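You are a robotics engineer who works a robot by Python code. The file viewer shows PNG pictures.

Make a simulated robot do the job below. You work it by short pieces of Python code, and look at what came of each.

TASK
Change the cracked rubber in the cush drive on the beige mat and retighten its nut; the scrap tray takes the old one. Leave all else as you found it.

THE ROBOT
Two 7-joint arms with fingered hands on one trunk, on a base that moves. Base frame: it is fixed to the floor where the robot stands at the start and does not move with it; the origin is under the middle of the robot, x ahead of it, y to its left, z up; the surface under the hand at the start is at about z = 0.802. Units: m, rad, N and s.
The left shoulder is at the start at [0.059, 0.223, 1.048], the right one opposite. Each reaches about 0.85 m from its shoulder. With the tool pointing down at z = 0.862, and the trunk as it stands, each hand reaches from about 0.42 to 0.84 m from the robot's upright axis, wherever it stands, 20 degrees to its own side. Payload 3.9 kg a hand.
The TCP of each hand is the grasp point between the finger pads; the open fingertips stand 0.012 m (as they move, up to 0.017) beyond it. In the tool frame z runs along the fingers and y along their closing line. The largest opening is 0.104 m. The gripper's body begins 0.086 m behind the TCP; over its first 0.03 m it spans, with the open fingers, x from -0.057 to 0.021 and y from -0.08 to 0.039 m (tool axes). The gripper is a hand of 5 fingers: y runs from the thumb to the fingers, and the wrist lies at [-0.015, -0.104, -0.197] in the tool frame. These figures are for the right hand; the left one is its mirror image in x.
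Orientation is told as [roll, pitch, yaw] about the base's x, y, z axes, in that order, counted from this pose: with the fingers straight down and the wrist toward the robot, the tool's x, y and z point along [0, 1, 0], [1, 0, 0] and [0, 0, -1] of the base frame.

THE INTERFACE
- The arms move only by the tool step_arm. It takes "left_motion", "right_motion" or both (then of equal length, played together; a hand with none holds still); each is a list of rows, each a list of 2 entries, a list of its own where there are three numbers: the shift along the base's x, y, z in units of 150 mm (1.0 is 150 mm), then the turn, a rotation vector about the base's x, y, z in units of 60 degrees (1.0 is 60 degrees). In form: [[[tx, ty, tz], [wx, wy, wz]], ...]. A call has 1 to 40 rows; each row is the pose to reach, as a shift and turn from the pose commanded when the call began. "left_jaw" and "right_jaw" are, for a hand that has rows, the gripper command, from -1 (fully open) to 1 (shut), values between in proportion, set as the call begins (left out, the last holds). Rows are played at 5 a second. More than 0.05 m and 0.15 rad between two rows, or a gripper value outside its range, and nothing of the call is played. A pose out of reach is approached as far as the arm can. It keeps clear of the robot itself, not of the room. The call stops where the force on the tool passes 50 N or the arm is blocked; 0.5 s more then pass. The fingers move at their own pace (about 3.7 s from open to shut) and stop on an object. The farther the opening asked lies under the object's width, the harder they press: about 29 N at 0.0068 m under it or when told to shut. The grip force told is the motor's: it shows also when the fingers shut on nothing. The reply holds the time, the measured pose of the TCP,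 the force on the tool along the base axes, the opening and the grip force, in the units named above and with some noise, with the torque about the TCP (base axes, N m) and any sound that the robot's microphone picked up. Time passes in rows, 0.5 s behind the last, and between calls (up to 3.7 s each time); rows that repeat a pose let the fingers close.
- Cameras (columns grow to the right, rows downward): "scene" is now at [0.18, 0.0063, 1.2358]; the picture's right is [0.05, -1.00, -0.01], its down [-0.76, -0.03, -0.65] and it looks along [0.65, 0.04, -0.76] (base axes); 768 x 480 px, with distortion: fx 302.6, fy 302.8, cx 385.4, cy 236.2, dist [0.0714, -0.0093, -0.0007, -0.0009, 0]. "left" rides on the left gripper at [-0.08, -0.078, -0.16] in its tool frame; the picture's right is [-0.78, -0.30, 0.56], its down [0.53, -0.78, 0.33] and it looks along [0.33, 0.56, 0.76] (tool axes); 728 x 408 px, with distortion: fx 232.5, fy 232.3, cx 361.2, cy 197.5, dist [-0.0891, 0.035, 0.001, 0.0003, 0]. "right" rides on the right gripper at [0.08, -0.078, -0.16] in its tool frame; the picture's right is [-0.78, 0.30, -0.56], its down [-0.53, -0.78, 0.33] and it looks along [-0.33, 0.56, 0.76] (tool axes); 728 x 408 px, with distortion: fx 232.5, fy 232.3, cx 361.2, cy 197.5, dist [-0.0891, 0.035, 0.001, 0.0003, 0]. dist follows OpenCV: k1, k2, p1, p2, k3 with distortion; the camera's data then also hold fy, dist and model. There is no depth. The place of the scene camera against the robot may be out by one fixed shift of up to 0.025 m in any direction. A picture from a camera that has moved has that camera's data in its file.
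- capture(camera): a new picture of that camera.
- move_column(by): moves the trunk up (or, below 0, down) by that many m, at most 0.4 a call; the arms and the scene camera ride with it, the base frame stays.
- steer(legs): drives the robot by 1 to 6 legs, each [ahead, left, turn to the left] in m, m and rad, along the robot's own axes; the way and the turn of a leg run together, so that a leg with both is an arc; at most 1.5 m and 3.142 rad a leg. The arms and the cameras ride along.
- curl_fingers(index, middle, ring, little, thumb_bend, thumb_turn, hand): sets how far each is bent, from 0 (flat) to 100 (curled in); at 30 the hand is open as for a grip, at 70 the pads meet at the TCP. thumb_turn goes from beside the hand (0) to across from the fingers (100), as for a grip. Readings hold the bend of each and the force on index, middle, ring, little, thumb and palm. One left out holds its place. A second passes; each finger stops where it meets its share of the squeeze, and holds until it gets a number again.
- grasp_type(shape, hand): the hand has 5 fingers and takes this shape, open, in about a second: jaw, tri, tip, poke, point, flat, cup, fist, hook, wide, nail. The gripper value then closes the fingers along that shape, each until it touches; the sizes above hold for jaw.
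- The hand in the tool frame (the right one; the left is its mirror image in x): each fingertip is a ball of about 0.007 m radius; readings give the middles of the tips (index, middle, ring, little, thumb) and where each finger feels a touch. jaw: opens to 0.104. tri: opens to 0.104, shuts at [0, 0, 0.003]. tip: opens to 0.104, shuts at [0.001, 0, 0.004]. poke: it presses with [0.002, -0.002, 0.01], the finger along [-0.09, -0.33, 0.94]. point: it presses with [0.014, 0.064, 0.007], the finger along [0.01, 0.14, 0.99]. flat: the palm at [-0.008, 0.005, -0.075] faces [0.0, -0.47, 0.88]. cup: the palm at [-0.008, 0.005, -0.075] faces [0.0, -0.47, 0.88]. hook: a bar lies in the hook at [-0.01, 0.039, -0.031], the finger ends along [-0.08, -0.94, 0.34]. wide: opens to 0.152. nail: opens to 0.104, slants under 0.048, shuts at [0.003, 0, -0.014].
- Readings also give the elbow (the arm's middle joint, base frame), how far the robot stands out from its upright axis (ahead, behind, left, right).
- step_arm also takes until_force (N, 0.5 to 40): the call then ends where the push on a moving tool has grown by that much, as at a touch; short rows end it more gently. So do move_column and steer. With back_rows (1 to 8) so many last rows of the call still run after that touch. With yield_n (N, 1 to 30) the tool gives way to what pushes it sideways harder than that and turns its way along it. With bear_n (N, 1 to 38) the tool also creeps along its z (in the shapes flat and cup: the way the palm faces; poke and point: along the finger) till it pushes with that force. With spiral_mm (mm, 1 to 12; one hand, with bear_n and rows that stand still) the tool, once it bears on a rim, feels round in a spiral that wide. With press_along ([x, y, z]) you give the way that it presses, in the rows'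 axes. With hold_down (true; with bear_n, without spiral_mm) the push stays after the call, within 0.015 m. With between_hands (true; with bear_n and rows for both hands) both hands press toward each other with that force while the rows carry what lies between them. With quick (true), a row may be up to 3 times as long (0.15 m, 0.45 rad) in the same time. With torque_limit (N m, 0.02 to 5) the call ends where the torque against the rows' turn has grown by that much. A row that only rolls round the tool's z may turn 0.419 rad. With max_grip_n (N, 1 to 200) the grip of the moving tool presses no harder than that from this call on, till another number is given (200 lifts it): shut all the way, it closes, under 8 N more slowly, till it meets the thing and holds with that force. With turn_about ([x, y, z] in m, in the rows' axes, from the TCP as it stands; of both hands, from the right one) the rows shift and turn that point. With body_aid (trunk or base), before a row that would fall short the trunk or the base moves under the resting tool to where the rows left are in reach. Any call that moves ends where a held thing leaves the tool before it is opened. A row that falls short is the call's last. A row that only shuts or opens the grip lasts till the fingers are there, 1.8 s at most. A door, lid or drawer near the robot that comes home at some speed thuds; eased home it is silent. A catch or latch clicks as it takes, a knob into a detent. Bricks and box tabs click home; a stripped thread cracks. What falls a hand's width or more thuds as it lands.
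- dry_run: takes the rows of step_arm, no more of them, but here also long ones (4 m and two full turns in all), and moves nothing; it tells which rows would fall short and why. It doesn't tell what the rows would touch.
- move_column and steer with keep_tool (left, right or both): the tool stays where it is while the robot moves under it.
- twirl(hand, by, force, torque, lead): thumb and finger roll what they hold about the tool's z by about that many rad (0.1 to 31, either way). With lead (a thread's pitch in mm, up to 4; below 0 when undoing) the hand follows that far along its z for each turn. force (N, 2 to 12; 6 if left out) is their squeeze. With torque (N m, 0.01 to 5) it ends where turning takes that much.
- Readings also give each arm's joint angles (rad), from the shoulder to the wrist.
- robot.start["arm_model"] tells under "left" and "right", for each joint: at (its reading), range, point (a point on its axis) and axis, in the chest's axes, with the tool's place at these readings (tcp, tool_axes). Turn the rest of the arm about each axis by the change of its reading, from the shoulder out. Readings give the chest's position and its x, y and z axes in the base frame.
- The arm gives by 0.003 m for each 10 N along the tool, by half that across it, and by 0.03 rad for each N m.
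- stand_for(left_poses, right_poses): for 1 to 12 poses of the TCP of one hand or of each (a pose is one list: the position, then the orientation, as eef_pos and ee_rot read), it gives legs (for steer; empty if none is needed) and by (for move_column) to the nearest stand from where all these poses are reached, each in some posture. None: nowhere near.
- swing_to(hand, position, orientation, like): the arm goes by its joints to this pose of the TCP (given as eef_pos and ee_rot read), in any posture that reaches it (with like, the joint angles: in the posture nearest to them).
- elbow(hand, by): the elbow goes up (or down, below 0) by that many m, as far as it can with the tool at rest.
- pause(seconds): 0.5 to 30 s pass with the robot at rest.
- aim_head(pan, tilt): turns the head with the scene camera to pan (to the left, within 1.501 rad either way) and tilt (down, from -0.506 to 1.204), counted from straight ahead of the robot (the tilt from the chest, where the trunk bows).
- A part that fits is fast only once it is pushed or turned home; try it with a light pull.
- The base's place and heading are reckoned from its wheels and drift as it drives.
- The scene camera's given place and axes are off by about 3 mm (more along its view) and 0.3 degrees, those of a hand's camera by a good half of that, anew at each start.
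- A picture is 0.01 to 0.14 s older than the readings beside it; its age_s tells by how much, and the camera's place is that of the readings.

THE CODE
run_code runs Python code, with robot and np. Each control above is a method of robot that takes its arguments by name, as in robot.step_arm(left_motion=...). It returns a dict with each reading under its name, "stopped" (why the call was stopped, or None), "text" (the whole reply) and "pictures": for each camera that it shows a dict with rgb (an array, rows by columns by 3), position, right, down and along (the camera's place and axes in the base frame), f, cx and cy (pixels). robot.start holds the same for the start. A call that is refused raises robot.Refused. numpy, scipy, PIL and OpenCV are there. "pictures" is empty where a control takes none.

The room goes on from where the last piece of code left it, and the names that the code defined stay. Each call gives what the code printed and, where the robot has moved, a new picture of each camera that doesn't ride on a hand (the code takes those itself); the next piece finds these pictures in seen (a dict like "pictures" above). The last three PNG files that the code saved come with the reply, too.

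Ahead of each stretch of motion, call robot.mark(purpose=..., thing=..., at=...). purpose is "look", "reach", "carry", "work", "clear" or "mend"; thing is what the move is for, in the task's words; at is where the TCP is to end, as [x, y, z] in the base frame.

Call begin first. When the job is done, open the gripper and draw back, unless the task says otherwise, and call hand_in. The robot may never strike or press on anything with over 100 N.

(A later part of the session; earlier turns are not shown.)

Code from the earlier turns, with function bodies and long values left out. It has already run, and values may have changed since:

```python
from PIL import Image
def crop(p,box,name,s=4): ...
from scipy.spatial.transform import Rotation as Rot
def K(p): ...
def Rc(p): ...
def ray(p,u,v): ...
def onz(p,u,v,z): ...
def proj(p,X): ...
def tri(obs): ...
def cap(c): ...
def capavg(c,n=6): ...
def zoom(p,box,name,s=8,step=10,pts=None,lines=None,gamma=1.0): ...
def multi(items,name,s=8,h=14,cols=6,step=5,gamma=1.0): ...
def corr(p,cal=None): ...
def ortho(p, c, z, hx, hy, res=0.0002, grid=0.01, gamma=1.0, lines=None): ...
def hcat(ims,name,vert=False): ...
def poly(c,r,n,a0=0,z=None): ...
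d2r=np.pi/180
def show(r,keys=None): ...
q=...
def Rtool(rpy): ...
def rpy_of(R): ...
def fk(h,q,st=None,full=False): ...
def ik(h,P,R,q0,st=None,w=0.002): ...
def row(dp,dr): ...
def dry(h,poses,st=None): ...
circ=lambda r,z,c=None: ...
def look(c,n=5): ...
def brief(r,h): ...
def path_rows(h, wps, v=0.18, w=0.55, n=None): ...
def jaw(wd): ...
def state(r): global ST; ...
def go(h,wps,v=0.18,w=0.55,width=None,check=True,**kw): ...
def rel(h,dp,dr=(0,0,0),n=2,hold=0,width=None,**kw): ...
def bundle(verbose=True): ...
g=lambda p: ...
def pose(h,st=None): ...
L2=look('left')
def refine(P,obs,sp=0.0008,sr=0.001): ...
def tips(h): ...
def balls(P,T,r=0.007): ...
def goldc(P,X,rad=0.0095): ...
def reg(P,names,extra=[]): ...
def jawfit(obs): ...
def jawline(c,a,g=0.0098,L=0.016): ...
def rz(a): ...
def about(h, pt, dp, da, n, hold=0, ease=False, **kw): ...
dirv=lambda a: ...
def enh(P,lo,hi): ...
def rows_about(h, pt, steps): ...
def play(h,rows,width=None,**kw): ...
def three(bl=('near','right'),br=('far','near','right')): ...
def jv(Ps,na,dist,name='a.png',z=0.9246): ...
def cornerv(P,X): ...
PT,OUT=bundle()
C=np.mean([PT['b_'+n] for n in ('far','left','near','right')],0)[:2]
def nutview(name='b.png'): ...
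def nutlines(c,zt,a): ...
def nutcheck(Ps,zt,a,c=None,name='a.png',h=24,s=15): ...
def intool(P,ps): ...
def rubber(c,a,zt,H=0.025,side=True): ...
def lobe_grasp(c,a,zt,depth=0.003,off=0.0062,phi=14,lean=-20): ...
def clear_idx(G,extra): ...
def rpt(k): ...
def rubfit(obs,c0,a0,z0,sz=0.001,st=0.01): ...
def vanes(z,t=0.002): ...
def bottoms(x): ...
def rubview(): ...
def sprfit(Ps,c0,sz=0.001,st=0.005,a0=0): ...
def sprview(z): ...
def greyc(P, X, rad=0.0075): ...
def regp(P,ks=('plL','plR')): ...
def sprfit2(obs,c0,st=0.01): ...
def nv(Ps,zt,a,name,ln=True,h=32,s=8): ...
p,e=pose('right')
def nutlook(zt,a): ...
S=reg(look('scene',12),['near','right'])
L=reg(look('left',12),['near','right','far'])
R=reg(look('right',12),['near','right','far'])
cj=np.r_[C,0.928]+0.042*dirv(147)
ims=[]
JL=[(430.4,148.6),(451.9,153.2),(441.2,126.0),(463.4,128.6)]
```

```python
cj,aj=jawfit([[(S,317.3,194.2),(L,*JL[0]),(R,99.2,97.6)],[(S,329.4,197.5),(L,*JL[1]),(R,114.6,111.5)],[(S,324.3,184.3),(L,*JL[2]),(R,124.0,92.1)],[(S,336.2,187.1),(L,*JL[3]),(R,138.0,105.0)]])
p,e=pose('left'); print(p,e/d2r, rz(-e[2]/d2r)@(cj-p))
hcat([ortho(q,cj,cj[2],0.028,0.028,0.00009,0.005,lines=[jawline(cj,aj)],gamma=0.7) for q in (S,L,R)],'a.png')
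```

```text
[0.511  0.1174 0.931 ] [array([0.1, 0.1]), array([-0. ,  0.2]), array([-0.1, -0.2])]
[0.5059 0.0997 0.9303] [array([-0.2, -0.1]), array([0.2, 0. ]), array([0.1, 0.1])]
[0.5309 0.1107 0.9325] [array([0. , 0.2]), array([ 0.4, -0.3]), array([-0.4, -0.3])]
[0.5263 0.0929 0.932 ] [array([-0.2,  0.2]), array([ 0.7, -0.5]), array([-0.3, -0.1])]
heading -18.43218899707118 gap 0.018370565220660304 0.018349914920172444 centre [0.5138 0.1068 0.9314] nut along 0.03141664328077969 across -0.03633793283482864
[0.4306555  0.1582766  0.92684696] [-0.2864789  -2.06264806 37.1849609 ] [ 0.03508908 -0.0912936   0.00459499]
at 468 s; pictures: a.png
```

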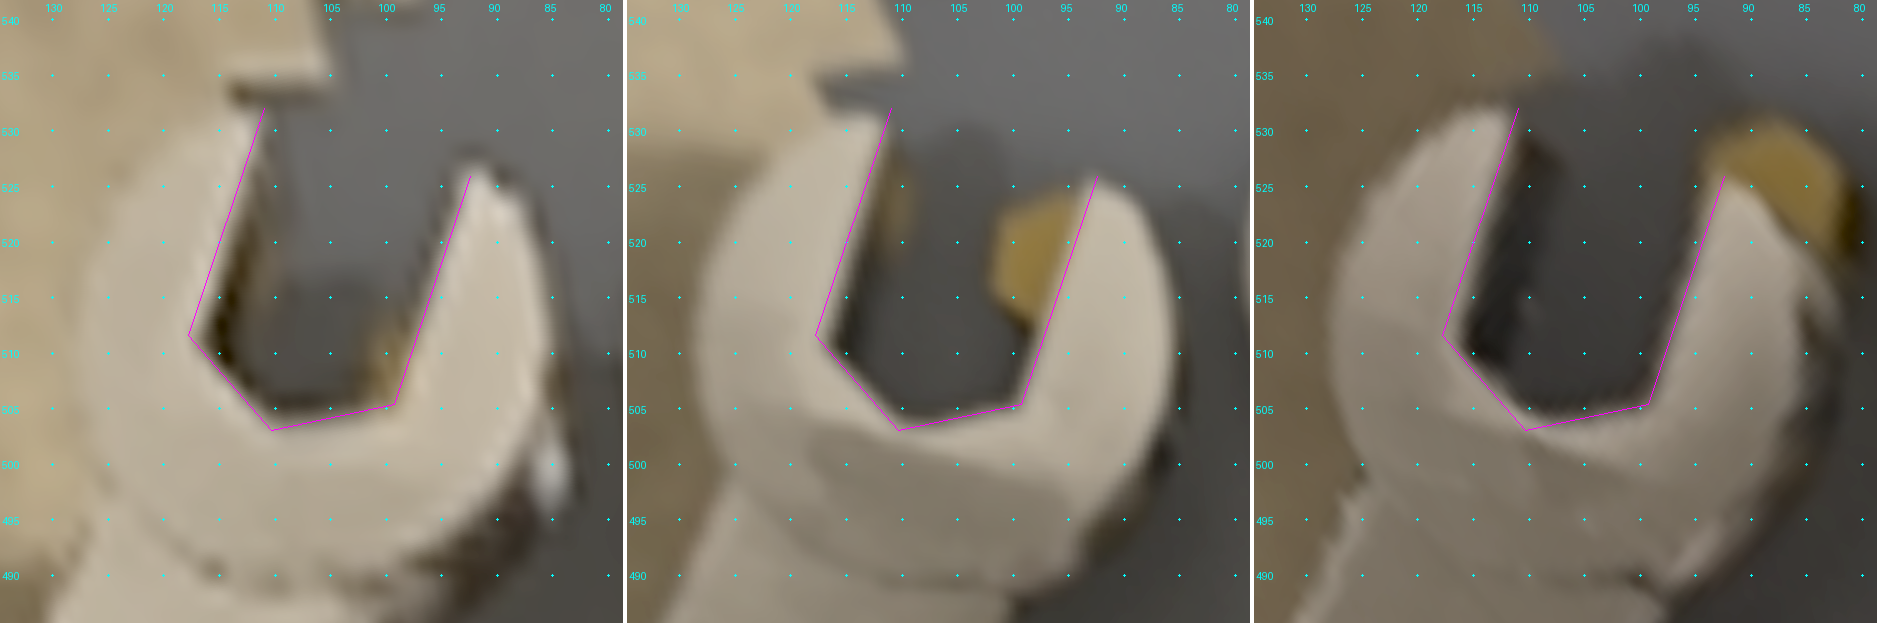

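```python
ims=[]
for P,h,(u,v) in ((S,24,(198,300)),(L,24,(297,324))):
    ims.append(zoom(P,(u-h,v-h,u+h,v+h),'/tmp/1.jpg',10,5,gamma=0.8))
hcat(ims,'a.png')
ims=[]
for P,h,(u,v) in ((S,16,(304,214)),(L,20,(409,194)),(R,24,(40,108))):
    ims.append(zoom(P,(u-h,v-h,u+h,v+h),'/tmp/1.jpg',int(280/h),5,gamma=0.8))
hcat(ims,'b.png')
```

```text
at 468 s; pictures: a.png, b.png
```

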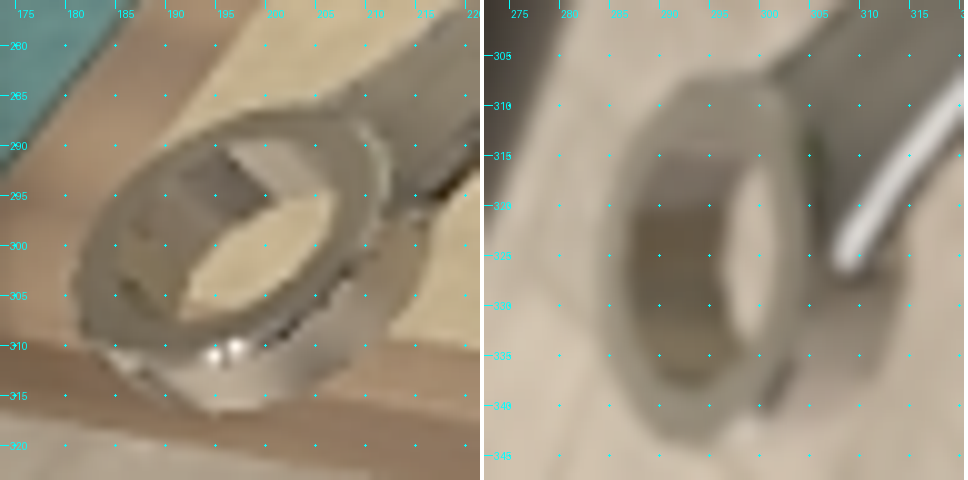

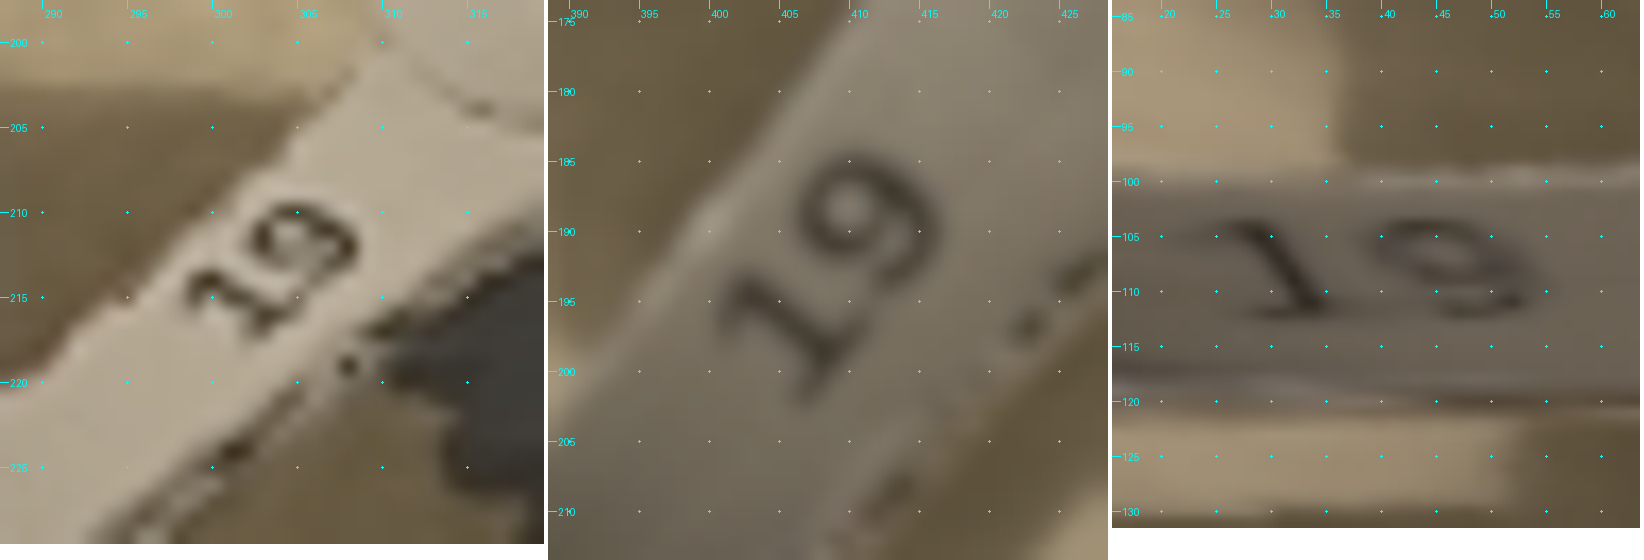

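```python
print(tri([(S,196.4,298.6),(L,294.3,324.6)])); print(tri([(S,304.5,211.4),(L,410.2,188.3),(R,44.3,106.2)]))
ob={'jaw1':[(S,317.3,194.2),(L,*JL[0]),(R,99.2,97.6)],'jaw2':[(S,329.4,197.5),(L,*JL[1]),(R,114.6,111.5)],'jaw3':[(S,324.3,184.3),(L,*JL[2]),(R,124.0,92.1)],'jaw4':[(S,336.2,187.1),(L,*JL[3]),(R,138.0,105.0)],'ring':[(S,196.4,298.6),(L,294.3,324.6)],'nine':[(S,304.5,211.4),(L,410.2,188.3),(R,44.3,106.2)]}
A=np.array([PT[k] for k in ob]); B=np.array([tri(o)[0] for o in ob.values()])
Rr,rs=Rot.align_vectors(B-B.mean(0),A-A.mean(0)); nrm=Rr.apply([0,0,1]); print(Rr.as_rotvec()/d2r,nrm,rs)
print('nose up',-nrm@dirv(aj/d2r)/d2r,'left up',-nrm@dirv(aj/d2r+90)/d2r)
```

```text
(array([0.34420838, 0.21569977, 0.92442606]), [array([0.1, 0.1]), array([-0.1, -0.1])])
(array([0.47685035, 0.12847764, 0.92997804]), [array([ 0., -0.]), array([-0.2,  0.2]), array([0.4, 0.1])])
[-1.98048418 -3.85860222 65.79946473] [-0.07118365 -0.00716106  0.99743752] 0.0039039959770988757
nose up 3.739559456434934 left up 1.678805537863308
at 468 s; pictures: none, as the robot has not moved
```

```python
Rtot=Rot.from_rotvec([0,0,(-33-aj/d2r)*d2r])*Rot.from_rotvec(np.cross(nrm,[0,0,1]))
wv=Rtot.as_rotvec()/d2r
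P0=cj; P2=np.r_[C,0.9246]+0.026*dirv(147); P1=np.r_[C,0.926]+0.05*dirv(147)
steps=[]
for i in range(1,8):
    s=i/7; s=s-0.5*np.sin(2*np.pi*s)/(2*np.pi)
    steps.append(((1-s)**2*P0+2*s*(1-s)*P1+s*s*P2-P0,wv*min(1,s*1.15)))
rows=rows_about('left',cj,steps)
robot.mark(purpose='carry',thing='spanner',at=(pose('left')[0]+np.array(rows[-1][0])*0.15).tolist())
r=play('left',rows)
S=reg(look('scene',12),['near','right']);L=reg(look('left',12),['near','right','far']);R=reg(look('right',12),['near','right','far'])
jv((S,L,R),147,0.026)
Image.fromarray(L['rgb']).save('l.png')
```

```text
t 469.6 left pos [0.4442, 0.1479, 0.9249] rot [1.95, 1.38, 22.29] F [-0.8, -0.5, -2.5] M [-0.01, 0.03, 0.01] w 0.0092 g 28.8 ff [15.9, 7.7, 2.4, 0.0, 25.9, 0.0] stop None
    {'left_touch': [[-0.0056, 0.0084, 0.0034], [0.0099, 0.0071, 0.0045], [0.0232, 0.0038, 0.005], None, [-0.0011, -0.0119, 0.0027]], "left joints allow a turn about the tool's z of": [4.363, -1.745]}
[array([350.5, 217.1]), array([386.5, 203.7])]
refine [-0.0009 -0.0011 -0.0011 -0.0016  0.0009  0.0004] [ 0.9  1.7 -0.8 -1.5]
[array([465.1, 174.5]), array([524.1, 118.5]), array([463.2,  90.4])]
refine [-0.0019  0.0002  0.0005 -0.0008 -0.0004  0.0036] [ 1.7  1.7 -1.1 -1.4 -0.7 -0.1]
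[array([138.7, 148.4]), array([199.1, 155.1]), array([198. , 116.8])]
refine [-0.0008 -0.0016 -0.0002 -0.0018 -0.0006  0.0024] [ 0.2  2.6  0.2 -1.4 -0.4 -1.4]
at 470 s; pictures: scene, a.png, l.png
```

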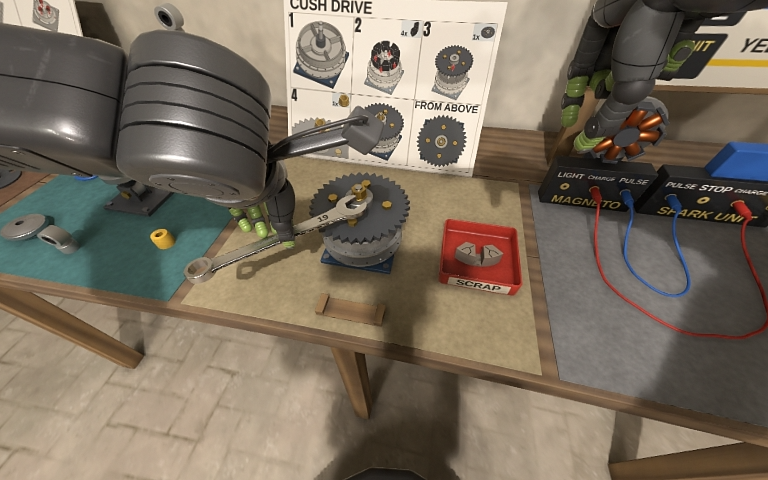

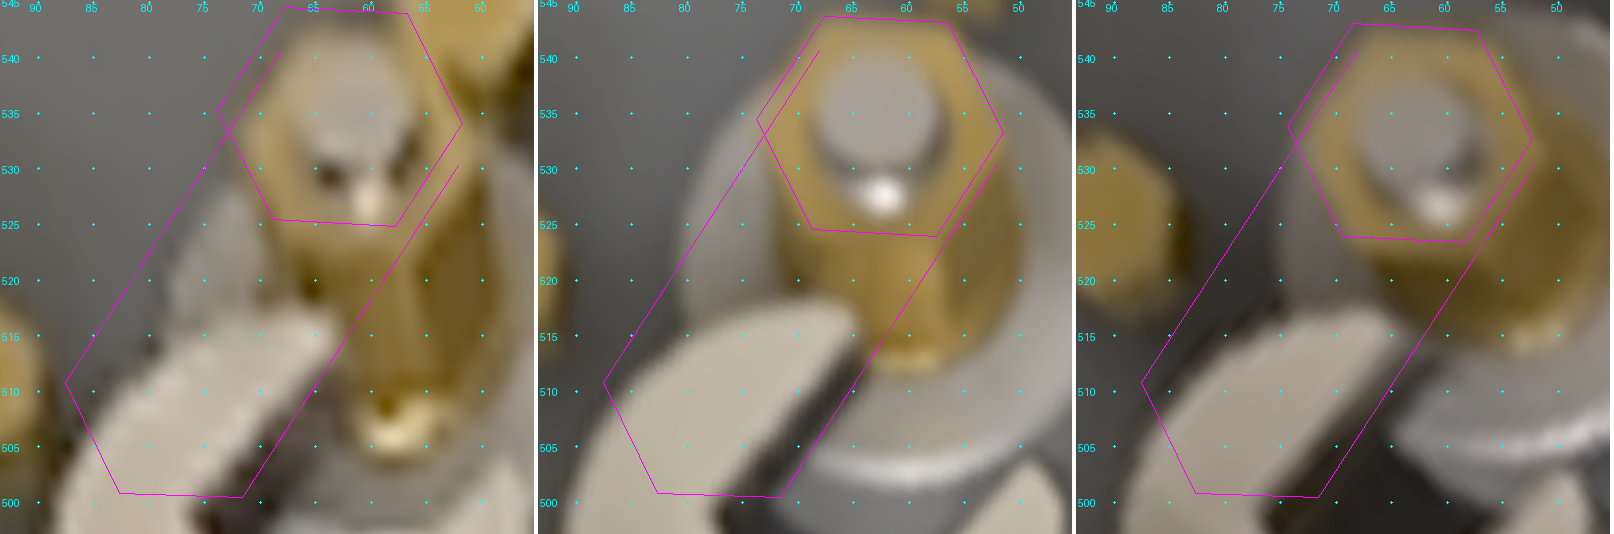

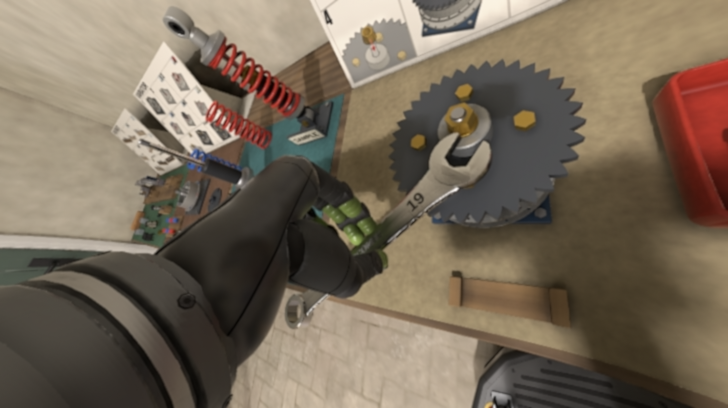

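```python
for i in range(3):
    q=robot.capture(camera='left')
    print(q['time_s'],{k:q[k] for k in q if k.startswith('left_') and any(w_ in k for w_ in ('finger','touch','width','bend','force'))})
L2=look('left',8)
hcat([zoom(L,(400,90,520,210),'/tmp/1.jpg',6,10),zoom(L2,(400,90,520,210),'/tmp/1.jpg',6,10)],'a.png')
S2=look('scene',8)
hcat([zoom(L2,(320,180,420,300),'/tmp/1.jpg',6,10,gamma=0.7),zoom(S2,(220,195,310,275),'/tmp/1.jpg',9,10,gamma=0.7)],'b.png')
```

```text
Traceback (most recent call last):
  File "code98", line 3, in <module>
    print(q['time_s'],{k:q[k] for k in q if k.startswith('left_') and any(w_ in k for w_ in ('finger','touch','width','bend','force'))})
          ~^^^^^^^^^^
KeyError: 'time_s'
at 470 s; pictures: none, as the robot has not moved
```

```python
print(q.keys()); print({k:r[k] for k in r if k.startswith('left')})
L2=look('left',8)
hcat([zoom(L,(400,90,520,210),'/tmp/1.jpg',6,10),zoom(L2,(400,90,520,210),'/tmp/1.jpg',6,10)],'a.png')
S2=look('scene',8)
hcat([zoom(L2,(320,180,420,300),'/tmp/1.jpg',6,10,gamma=0.7),zoom(S2,(220,195,310,275),'/tmp/1.jpg',9,10,gamma=0.7)],'b.png')
```

```text
dict_keys(['stopped', 'text', 'taken', 'pictures'])
{'left_eef_pos': [0.4442, 0.1479, 0.9249], 'left_ee_rot': [0.034, 0.024, 0.389], 'left_force': [-0.8, -0.5, -2.5], 'left_moment': [-0.01, 0.03, 0.01], 'left_width': 0.0092, 'left_gripper_force': 28.8, 'left_shape': 'jaw', 'left_bend': [65.0, 67.0, 71.0, 69.0, 64.0, 100.0], 'left_finger forces': [15.9, 7.7, 2.4, 0.0, 25.9, 0.0], 'left_fingertips': [[-0.0043, 0.013, 0.0046], [0.0101, 0.0102, 0.0036], [0.0269, 0.0062, -0.0012], [0.0431, 0.0097, -0.0123], [-0.0027, -0.016, 0.0025]], 'left_touch': [[-0.0056, 0.0084, 0.0034], [0.0099, 0.0071, 0.0045], [0.0232, 0.0038, 0.005], None, [-0.0011, -0.0119, 0.0027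]], 'left_joint angles': [2.239, 0.677, -1.81, 2.22, 1.339, -1.632, 1.878], 'left_elbow': [0.2971, 0.416, 1.166], "left joints allow a turn about the tool's z of": [4.363, -1.745]}
at 470 s; pictures: a.png, b.png
```

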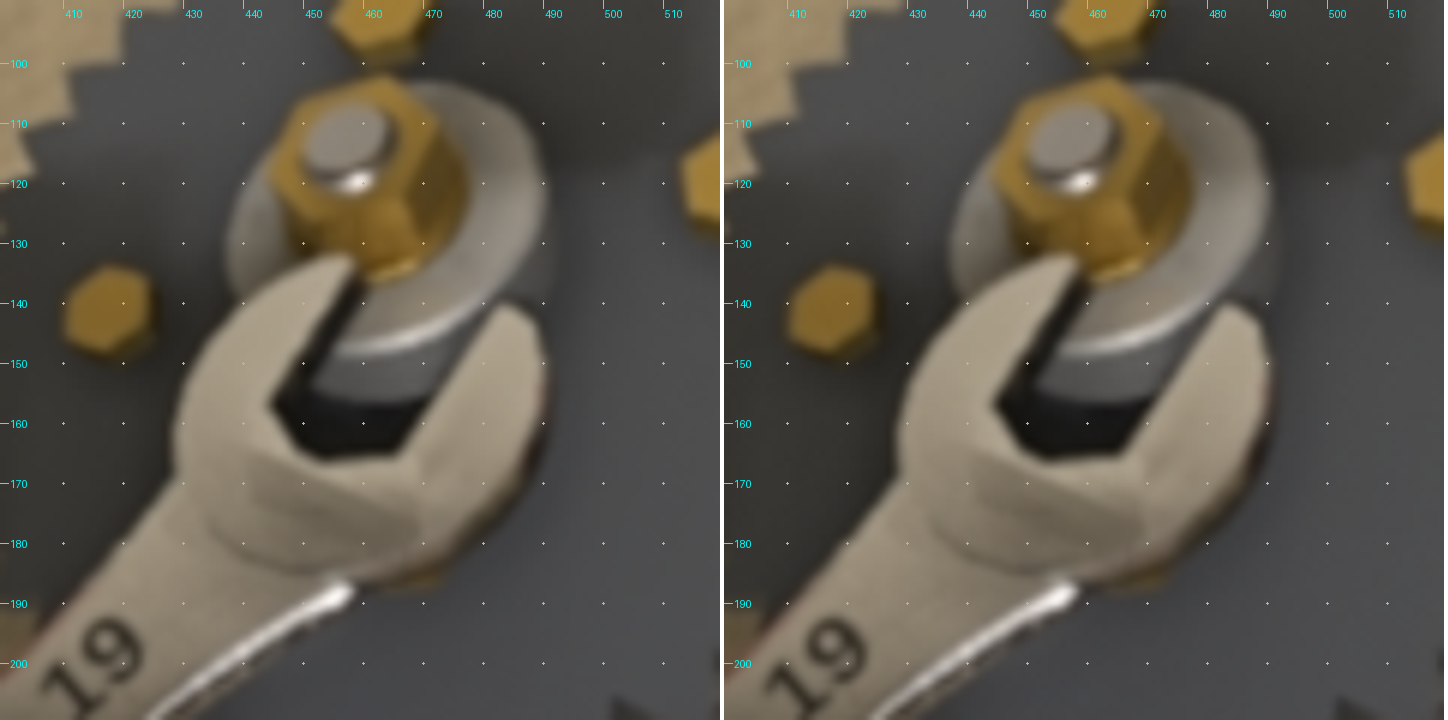

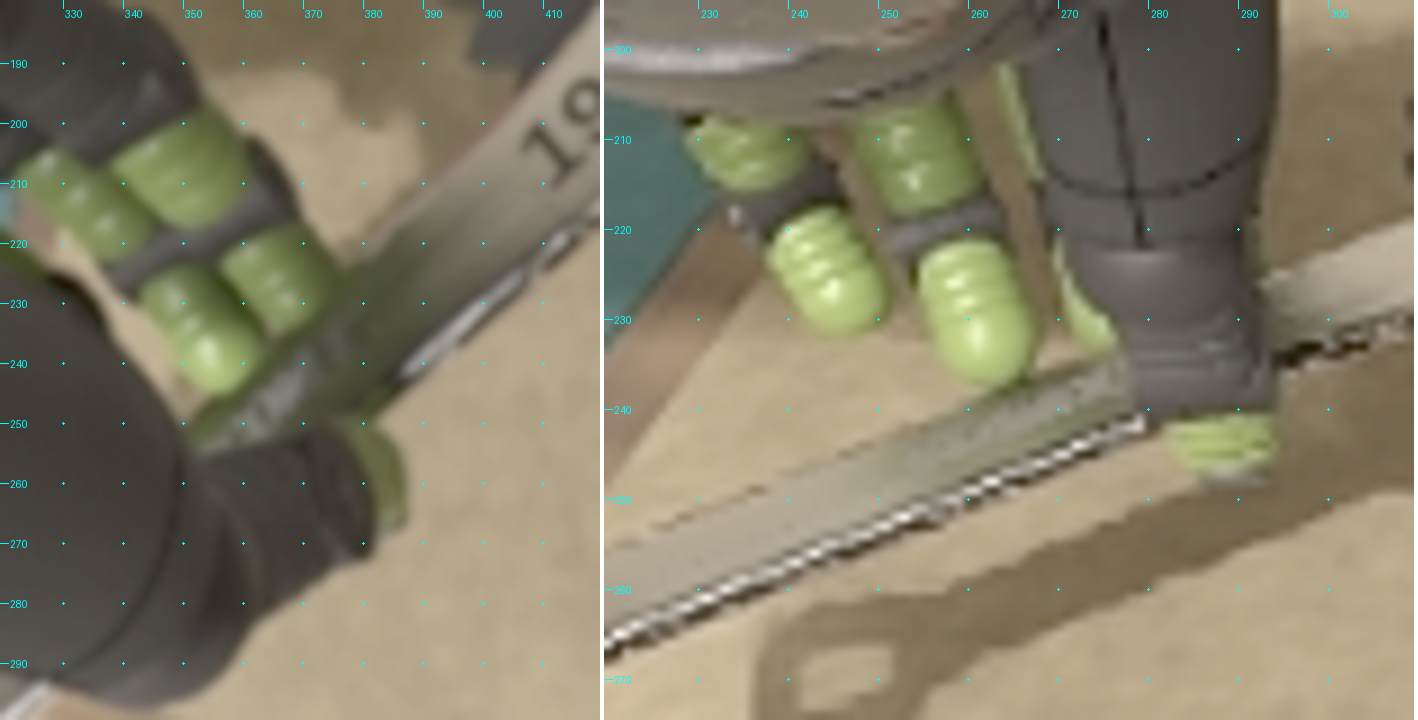

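```python
ims=[]
for i in range(3):
    r=robot.pause(seconds=0.5); state(r)
    print(r['time_s'],r['left_bend'],r['left_finger forces'],r['left_fingertips'],r['left_touch'])
    ims.append(zoom(look('left',2),(400,90,520,210),'/tmp/1.jpg',5,10))
hcat(ims,'a.png')
```

```text
470.1 [65.0, 67.0, 71.0, 69.0, 63.0, 100.0] [16.2, 7.9, 2.6, 0.0, 26.5, 0.0] [[-0.0043, 0.013, 0.0046], [0.0101, 0.0102, 0.0036], [0.0269, 0.0062, -0.0012], [0.0431, 0.0097, -0.0123], [-0.0027, -0.016, 0.0025]] [[-0.0045, 0.0086, 0.0037], [0.0088, 0.0066, 0.0041], [0.0228, 0.0046, 0.0048], None, [-0.0009, -0.0116, 0.0027]]
470.6 [65.0, 67.0, 71.0, 69.0, 63.0, 100.0] [16.2, 8.1, 2.7, 0.1, 26.6, 0.1] [[-0.0043, 0.013, 0.0046], [0.0101, 0.0102, 0.0036], [0.0269, 0.0062, -0.0012], [0.0431, 0.0097, -0.0123], [-0.0027, -0.016, 0.0025]] [[-0.0053, 0.0103, 0.0036], [0.0088, 0.0064, 0.0045], [0.0228, 0.0038, 0.0047], None, [-0.0006, -0.0102, 0.0029]]
471.1 [65.0, 67.0, 71.0, 69.0, 63.0, 100.0] [16.1, 8.1, 2.9, 0.1, 26.7, 0.0] [[-0.0043, 0.013, 0.0046], [0.0101, 0.0102, 0.0036], [0.0269, 0.0062, -0.0012], [0.0431, 0.0097, -0.0123], [-0.0027, -0.016, 0.0025]] [[-0.0047, 0.0096, 0.0039], [0.0088, 0.0068, 0.0036], [0.023, 0.0039, 0.0048], None, [-0.0007, -0.0115, 0.0039]]
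at 471 s; pictures: scene, a.png
```

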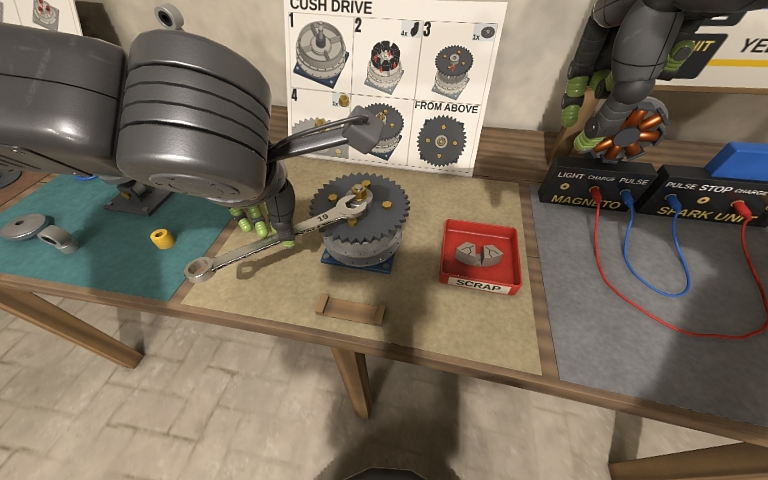

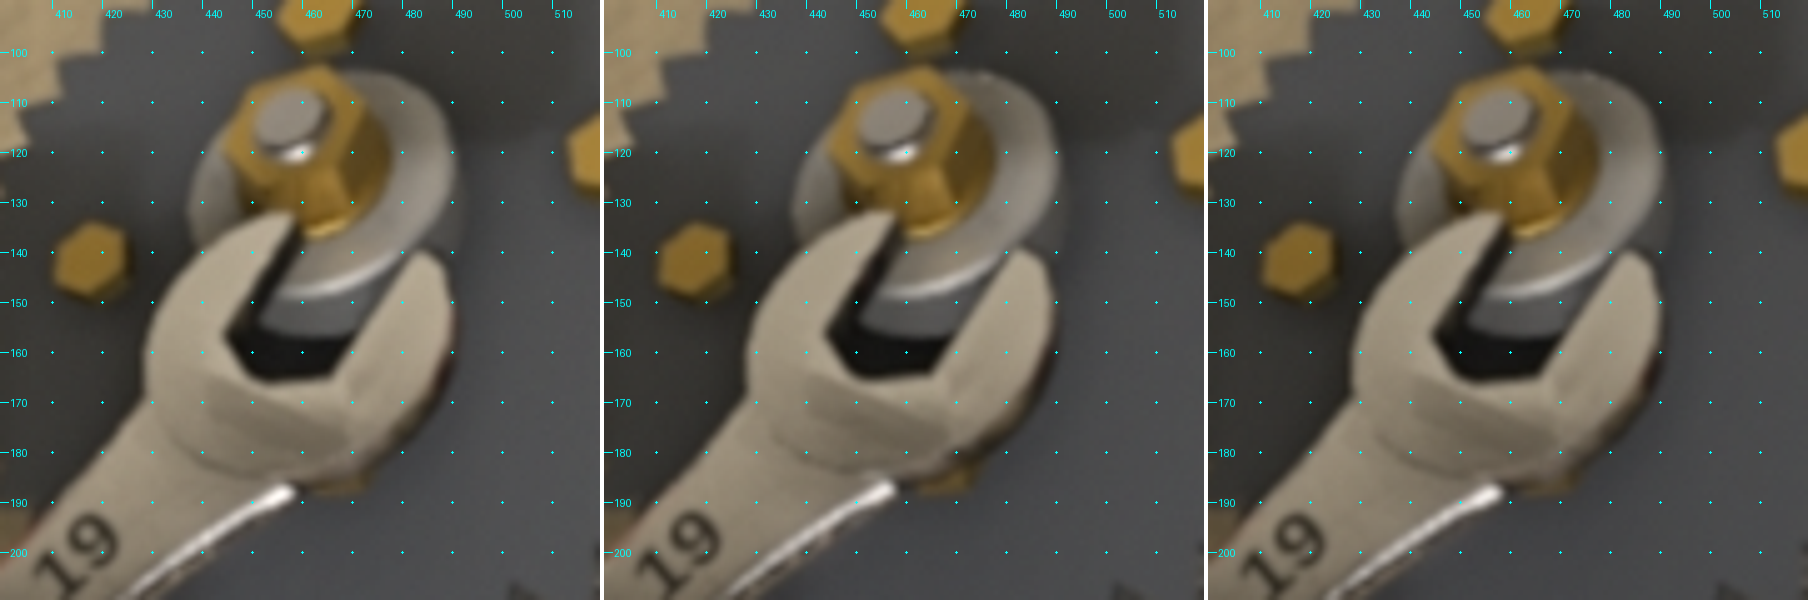

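```python
def three2(): return reg(look('scene',12),['left','right']),reg(look('left',12),['left','right','far']),reg(look('right',12),['left','right','far'])
S,L,R=three2()
ims=[]
cj=np.array([0.498,0.064,0.9246])
for P,h in ((S,20),(L,30),(R,32)):
    u,v=proj(P,cj)[0]; ims.append(zoom(P,(u-h,v-h,u+h,v+h),'/tmp/1.jpg',int(324/h),5,gamma=0.8))
hcat(ims,'a.png')
ims=[]
for P,h,(u,v) in ((S,24,(199,268)),(L,24,(297,310)),(S,16,(323,218)),(L,20,(416,201))):
    ims.append(zoom(P,(u-h,v-h,u+h,v+h),'/tmp/1.jpg',int(240/h),5,gamma=0.8))
hcat(ims,'b.png')
nutcheck((S,L,R),0.9268,-33,name='c.png',h=24,s=13)
```

```text
[array([332.3, 196.6]), array([386.5, 203.7])]
refine [-0.0001 -0.     -0.0001 -0.0003  0.0002  0.0003] [-0.1  0.4  0.1 -0.3]
[array([417.4, 141.2]), array([524.1, 119.1]), array([463.3,  90.9])]
refine [ 0.      0.0007 -0.0008 -0.0007  0.0004  0.0019] [ 0.5  0.8 -0.1 -0.8 -0.4  0.3]
[array([140.2, 109.1]), array([199.1, 155.2]), array([198. , 116.8])]
refine [ 0.0001 -0.0005  0.0001 -0.0006 -0.0002  0.0007] [-0.3  0.5  0.6 -0.2 -0.2 -0.3]
at 471 s; pictures: a.png, b.png, c.png
```

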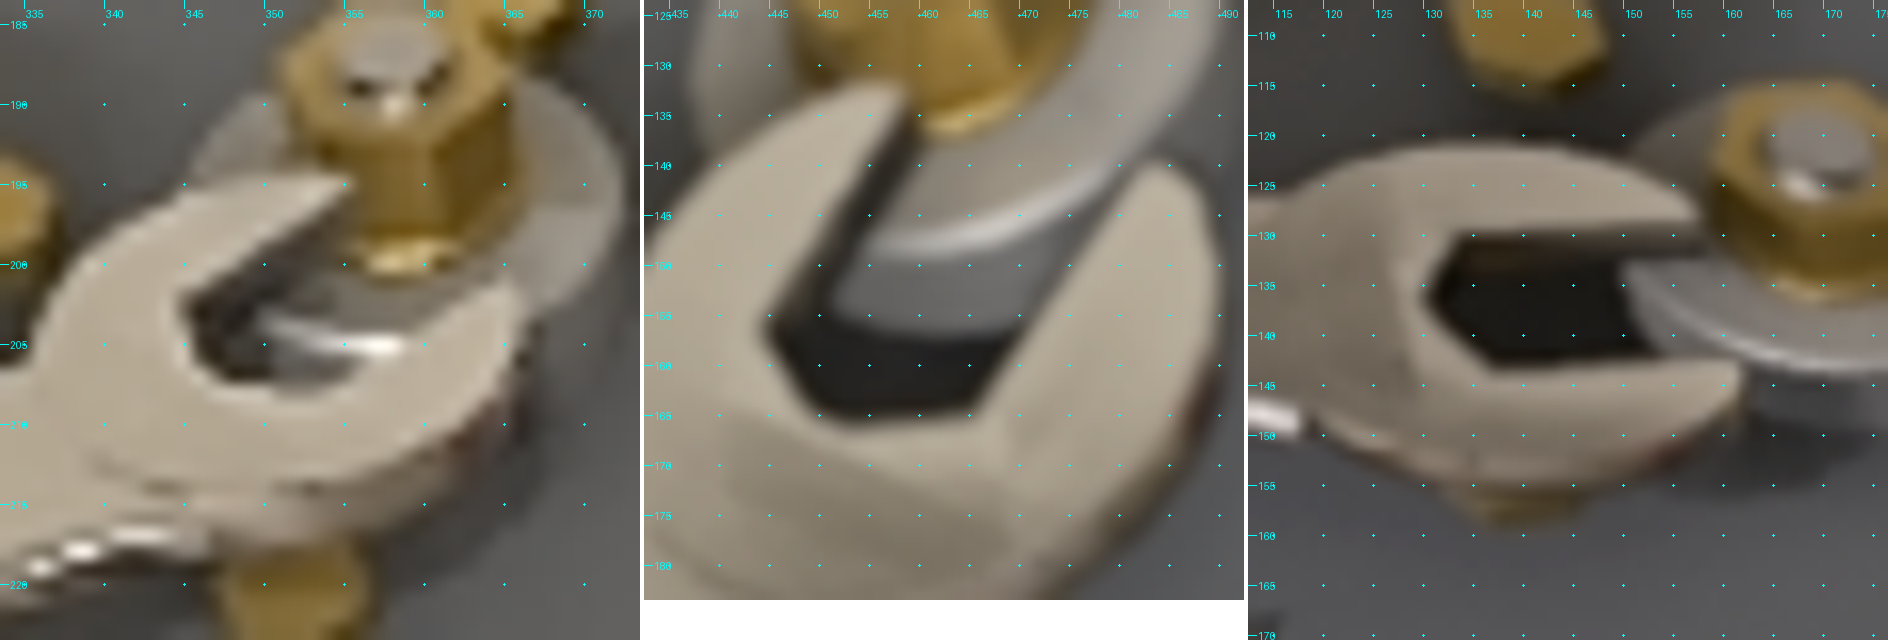

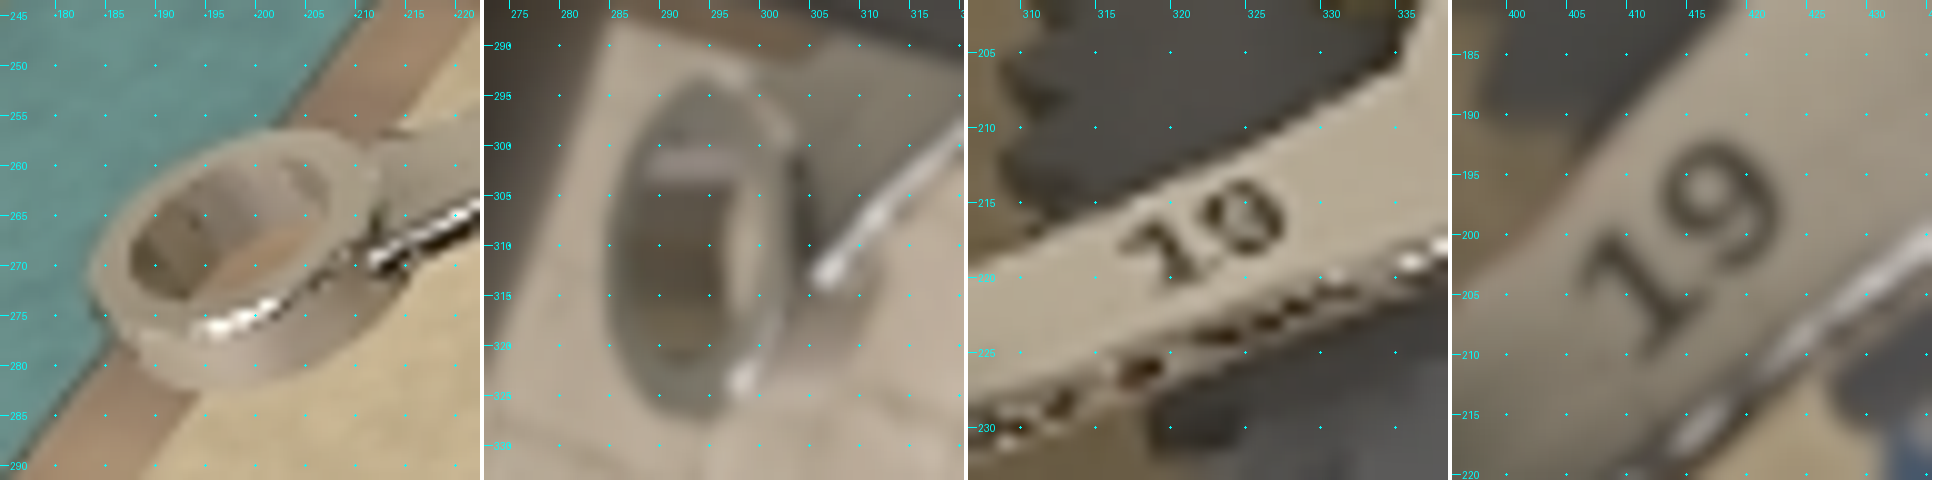

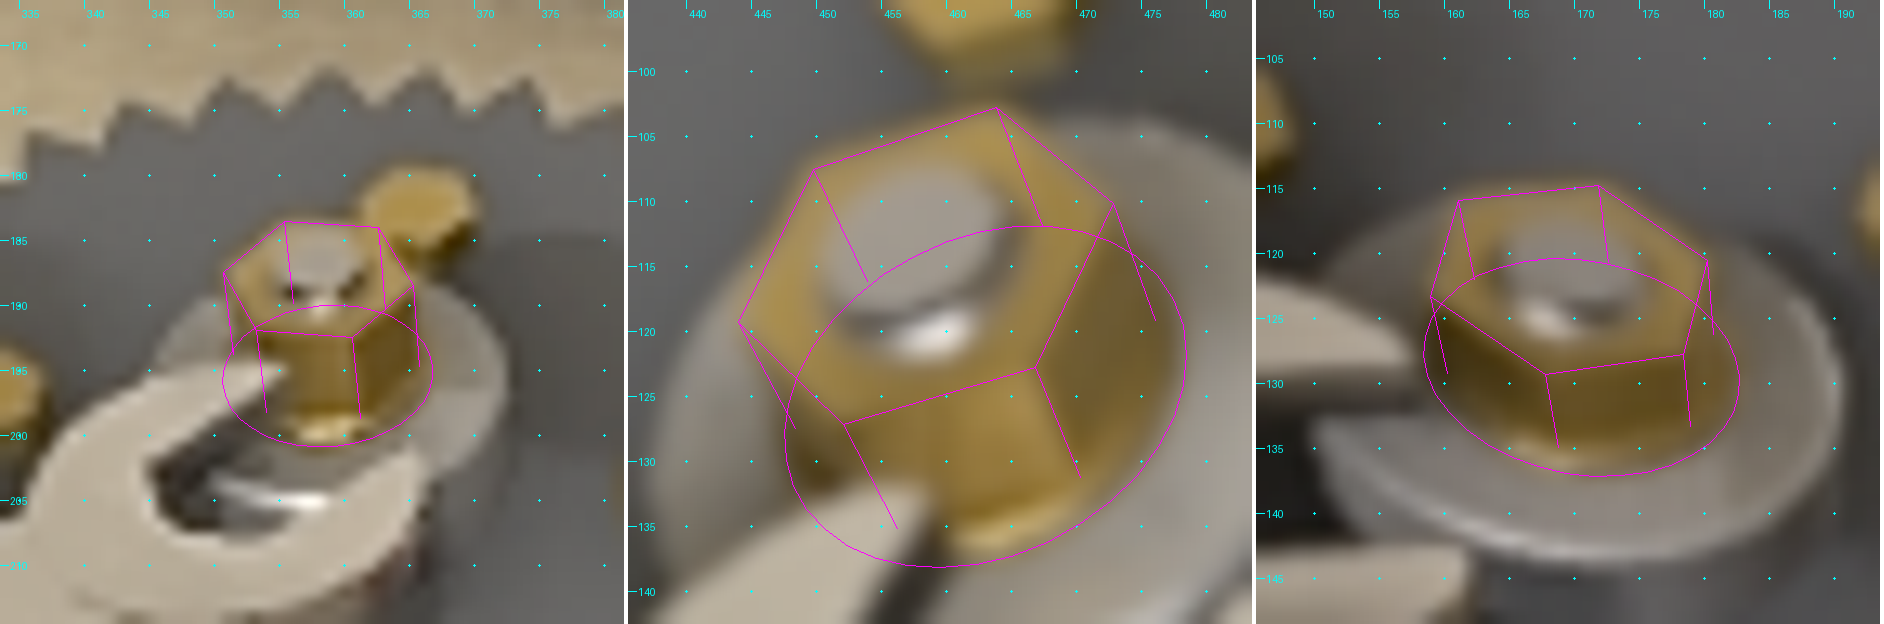

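```python
JL=[(443.9,156.0),(465.8,165.4),(458.7,132.8),(482.6,139.4)]
ob={'jaw1':[(S,344.5,202.2),(L,*JL[0]),(R,133.4,129.7)],'jaw2':[(S,353.6,208.2),(L,*JL[1]),(R,136.6,144.1)],'jaw3':[(S,355.6,195.0),(L,*JL[2]),(R,157.6,128.4)],'jaw4':[(S,364.8,200.8),(L,*JL[3]),(R,161.8,142.4)],'ring':[(S,197.6,266.0),(L,293.2,309.8)],'nine':[(S,324.2,215.4),(L,416.7,196.4)]}
cj,aj=jawfit([ob[k] for k in ('jaw1','jaw2','jaw3','jaw4')])
A=np.array([PT[k] for k in ob]); B=np.array([tri(o)[0] for o in ob.values()])
Rr,rs=Rot.align_vectors(B-B.mean(0),A-A.mean(0)); nrm=Rr.apply([0,0,1]); print(Rr.as_rotvec()/d2r,nrm,rs,B[4:])
print('nose up',-nrm@dirv(aj/d2r)/d2r,'left up',-nrm@dirv(aj/d2r+90)/d2r)
p,e=pose('left'); print(p,e/d2r, rz(-e[2]/d2r)@(cj-p))
hcat([ortho(q,cj,cj[2],0.028,0.028,0.00009,0.005,lines=[jawline(cj,aj,g=0.0095)],gamma=0.7) for q in (S,L,R)],'a.png')
```

```text
[0.4997 0.0777 0.9277] [array([0.1, 0. ]), array([-0.2,  0.1]), array([0., 0.])]
[0.4864 0.0633 0.9296] [array([-0.1, -0.1]), array([0. , 0.1]), array([0.2, 0.1])]
[0.5159 0.0642 0.9274] [array([-0.2, -0. ]), array([-0. , -0.3]), array([0.1, 0.3])]
[0.5034 0.0495 0.9284] [array([-0.1, -0.1]), array([-0. ,  0.1]), array([0.2, 0.2])]
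heading -39.42393719366998 gap 0.019533482120066382 0.019289754191667594 centre [0.4974 0.067  0.9283] nut along 0.029771564757885602 across 0.018475311235348416
[-3.30092756  4.51417484 42.35358162] [0.05136184 0.08021595 0.99545335] 0.003610185266574004 [[0.38560373 0.23418191 0.92499543]
 [0.47247458 0.10177712 0.9276804 ]]
nose up 0.6454946205657723 left up -5.41913696548595
[0.4438208  0.14716591 0.92640143] [ 1.9480565   1.31780293 22.51724135] [ 0.01876091 -0.09458178  0.00188138]
at 471 s; pictures: a.png
```

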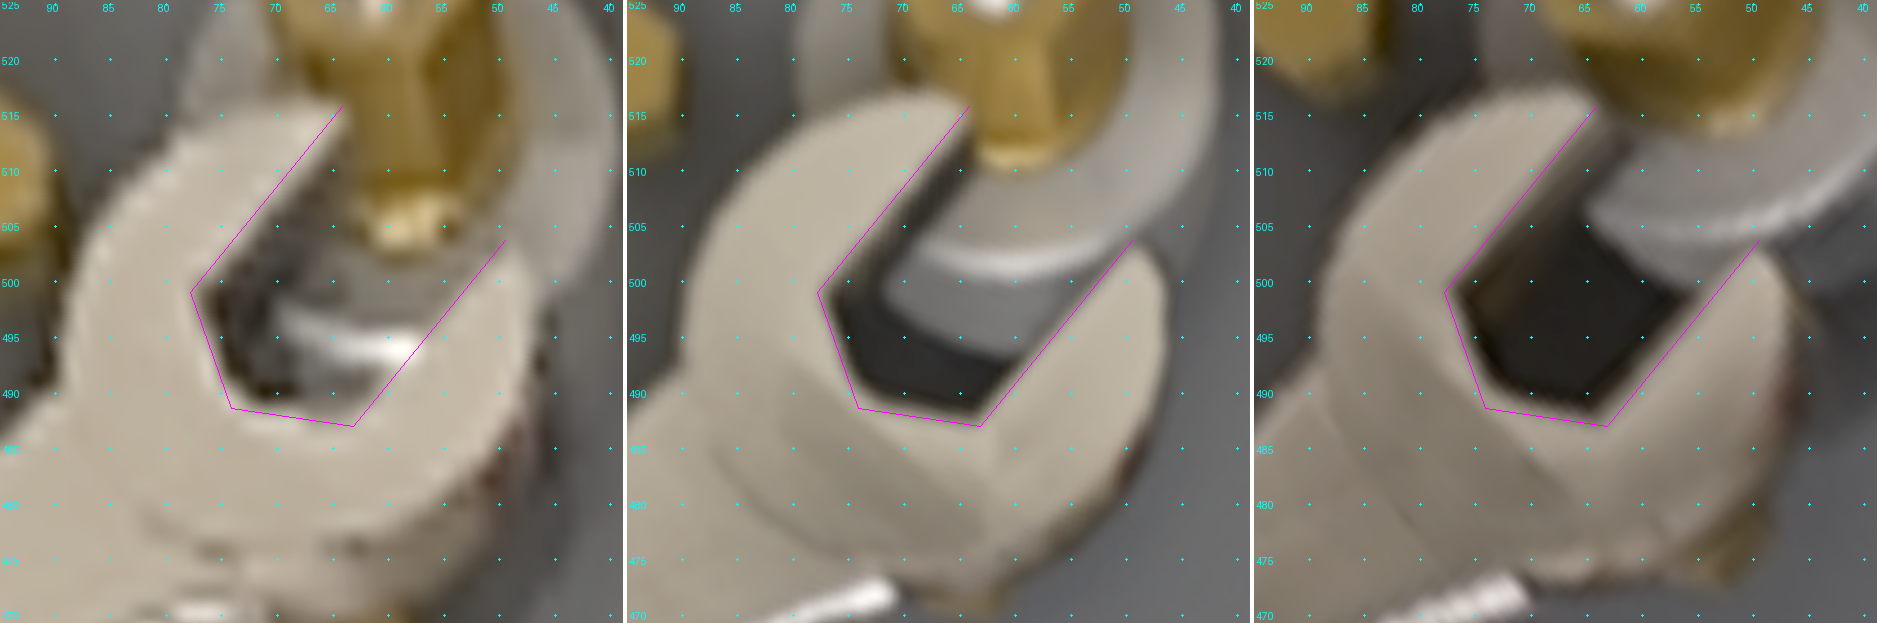

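```python
Rtot=Rot.from_rotvec([0,0,(-33+39.8)*d2r])*Rot.from_rotvec(0.85*np.cross(nrm,[0,0,1]))
wv=Rtot.as_rotvec()/d2r
P0=cj; P2=np.r_[C,0.9248]+0.026*dirv(147); P1=np.r_[C,0.926]+0.038*dirv(147)
steps=[]
for i in range(1,7):
    s=i/6; s=s-0.5*np.sin(2*np.pi*s)/(2*np.pi)
    steps.append(((1-s)**2*P0+2*s*(1-s)*P1+s*s*P2-P0,wv*min(1,s*1.15)))
rows=rows_about('left',cj,steps)
robot.mark(purpose='carry',thing='spanner',at=(pose('left')[0]+np.array(rows[-1][0])*0.15).tolist())
r=play('left',rows+[rows[-1]]); print(r['left_fingertips'])
S,L,R=reg(look('scene',12),['near','right']),reg(look('left',12),['near','right','far']),reg(look('right',12),['near','right','far'])
jv((S,L,R),147,0.026,z=0.9248)
zoom(L,(400,90,520,210),'b.png',6,10)
```

```text
t 472.6 left pos [0.4487, 0.1498, 0.9246] rot [4.87, -2.46, 29.45] F [-0.2, -0.2, -2.2] M [0.03, -0.01, 0.02] w 0.0104 g 29.1 ff [16.5, 9.1, 2.9, 0.0, 26.0, 0.0] stop None
    {'left_touch': [[-0.0009, 0.0102, 0.0029], [0.0084, 0.0079, 0.0037], [0.0217, 0.0049, 0.0053], None, [0.0009, -0.0114, 0.0025]], "left joints allow a turn about the tool's z of": [4.538, -1.571]}
[[-0.0007, 0.0129, 0.0044], [0.0096, 0.0116, 0.003], [0.0273, 0.0063, -0.0012], [0.0431, 0.0097, -0.0123], [0.0003, -0.0156, 0.0035]]
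[array([352.1, 220.7]), array([386.4, 204.4])]
refine [ 0.0001 -0.0002  0.     -0.0003 -0.0001 -0.0001] [ 0.1  0.2 -0.1 -0.2]
[array([480.7, 191.9]), array([553.7, 131.7]), array([489.3,  94.5])]
refine [ 0.0002  0.0018  0.0005  0.0005 -0.0001  0.002 ] [ 0.3  0.1  0.2 -0.4 -0.7  0.5]
[array([138.9, 152.2]), array([198.9, 155.1]), array([197.9, 116.6])]
refine [ 0.0003 -0.0006  0.0001 -0.0005 -0.0004  0.0003] [ 0.   0.2  0.4 -0.1 -0.4 -0.2]
at 473 s; pictures: scene, a.png, b.png
```

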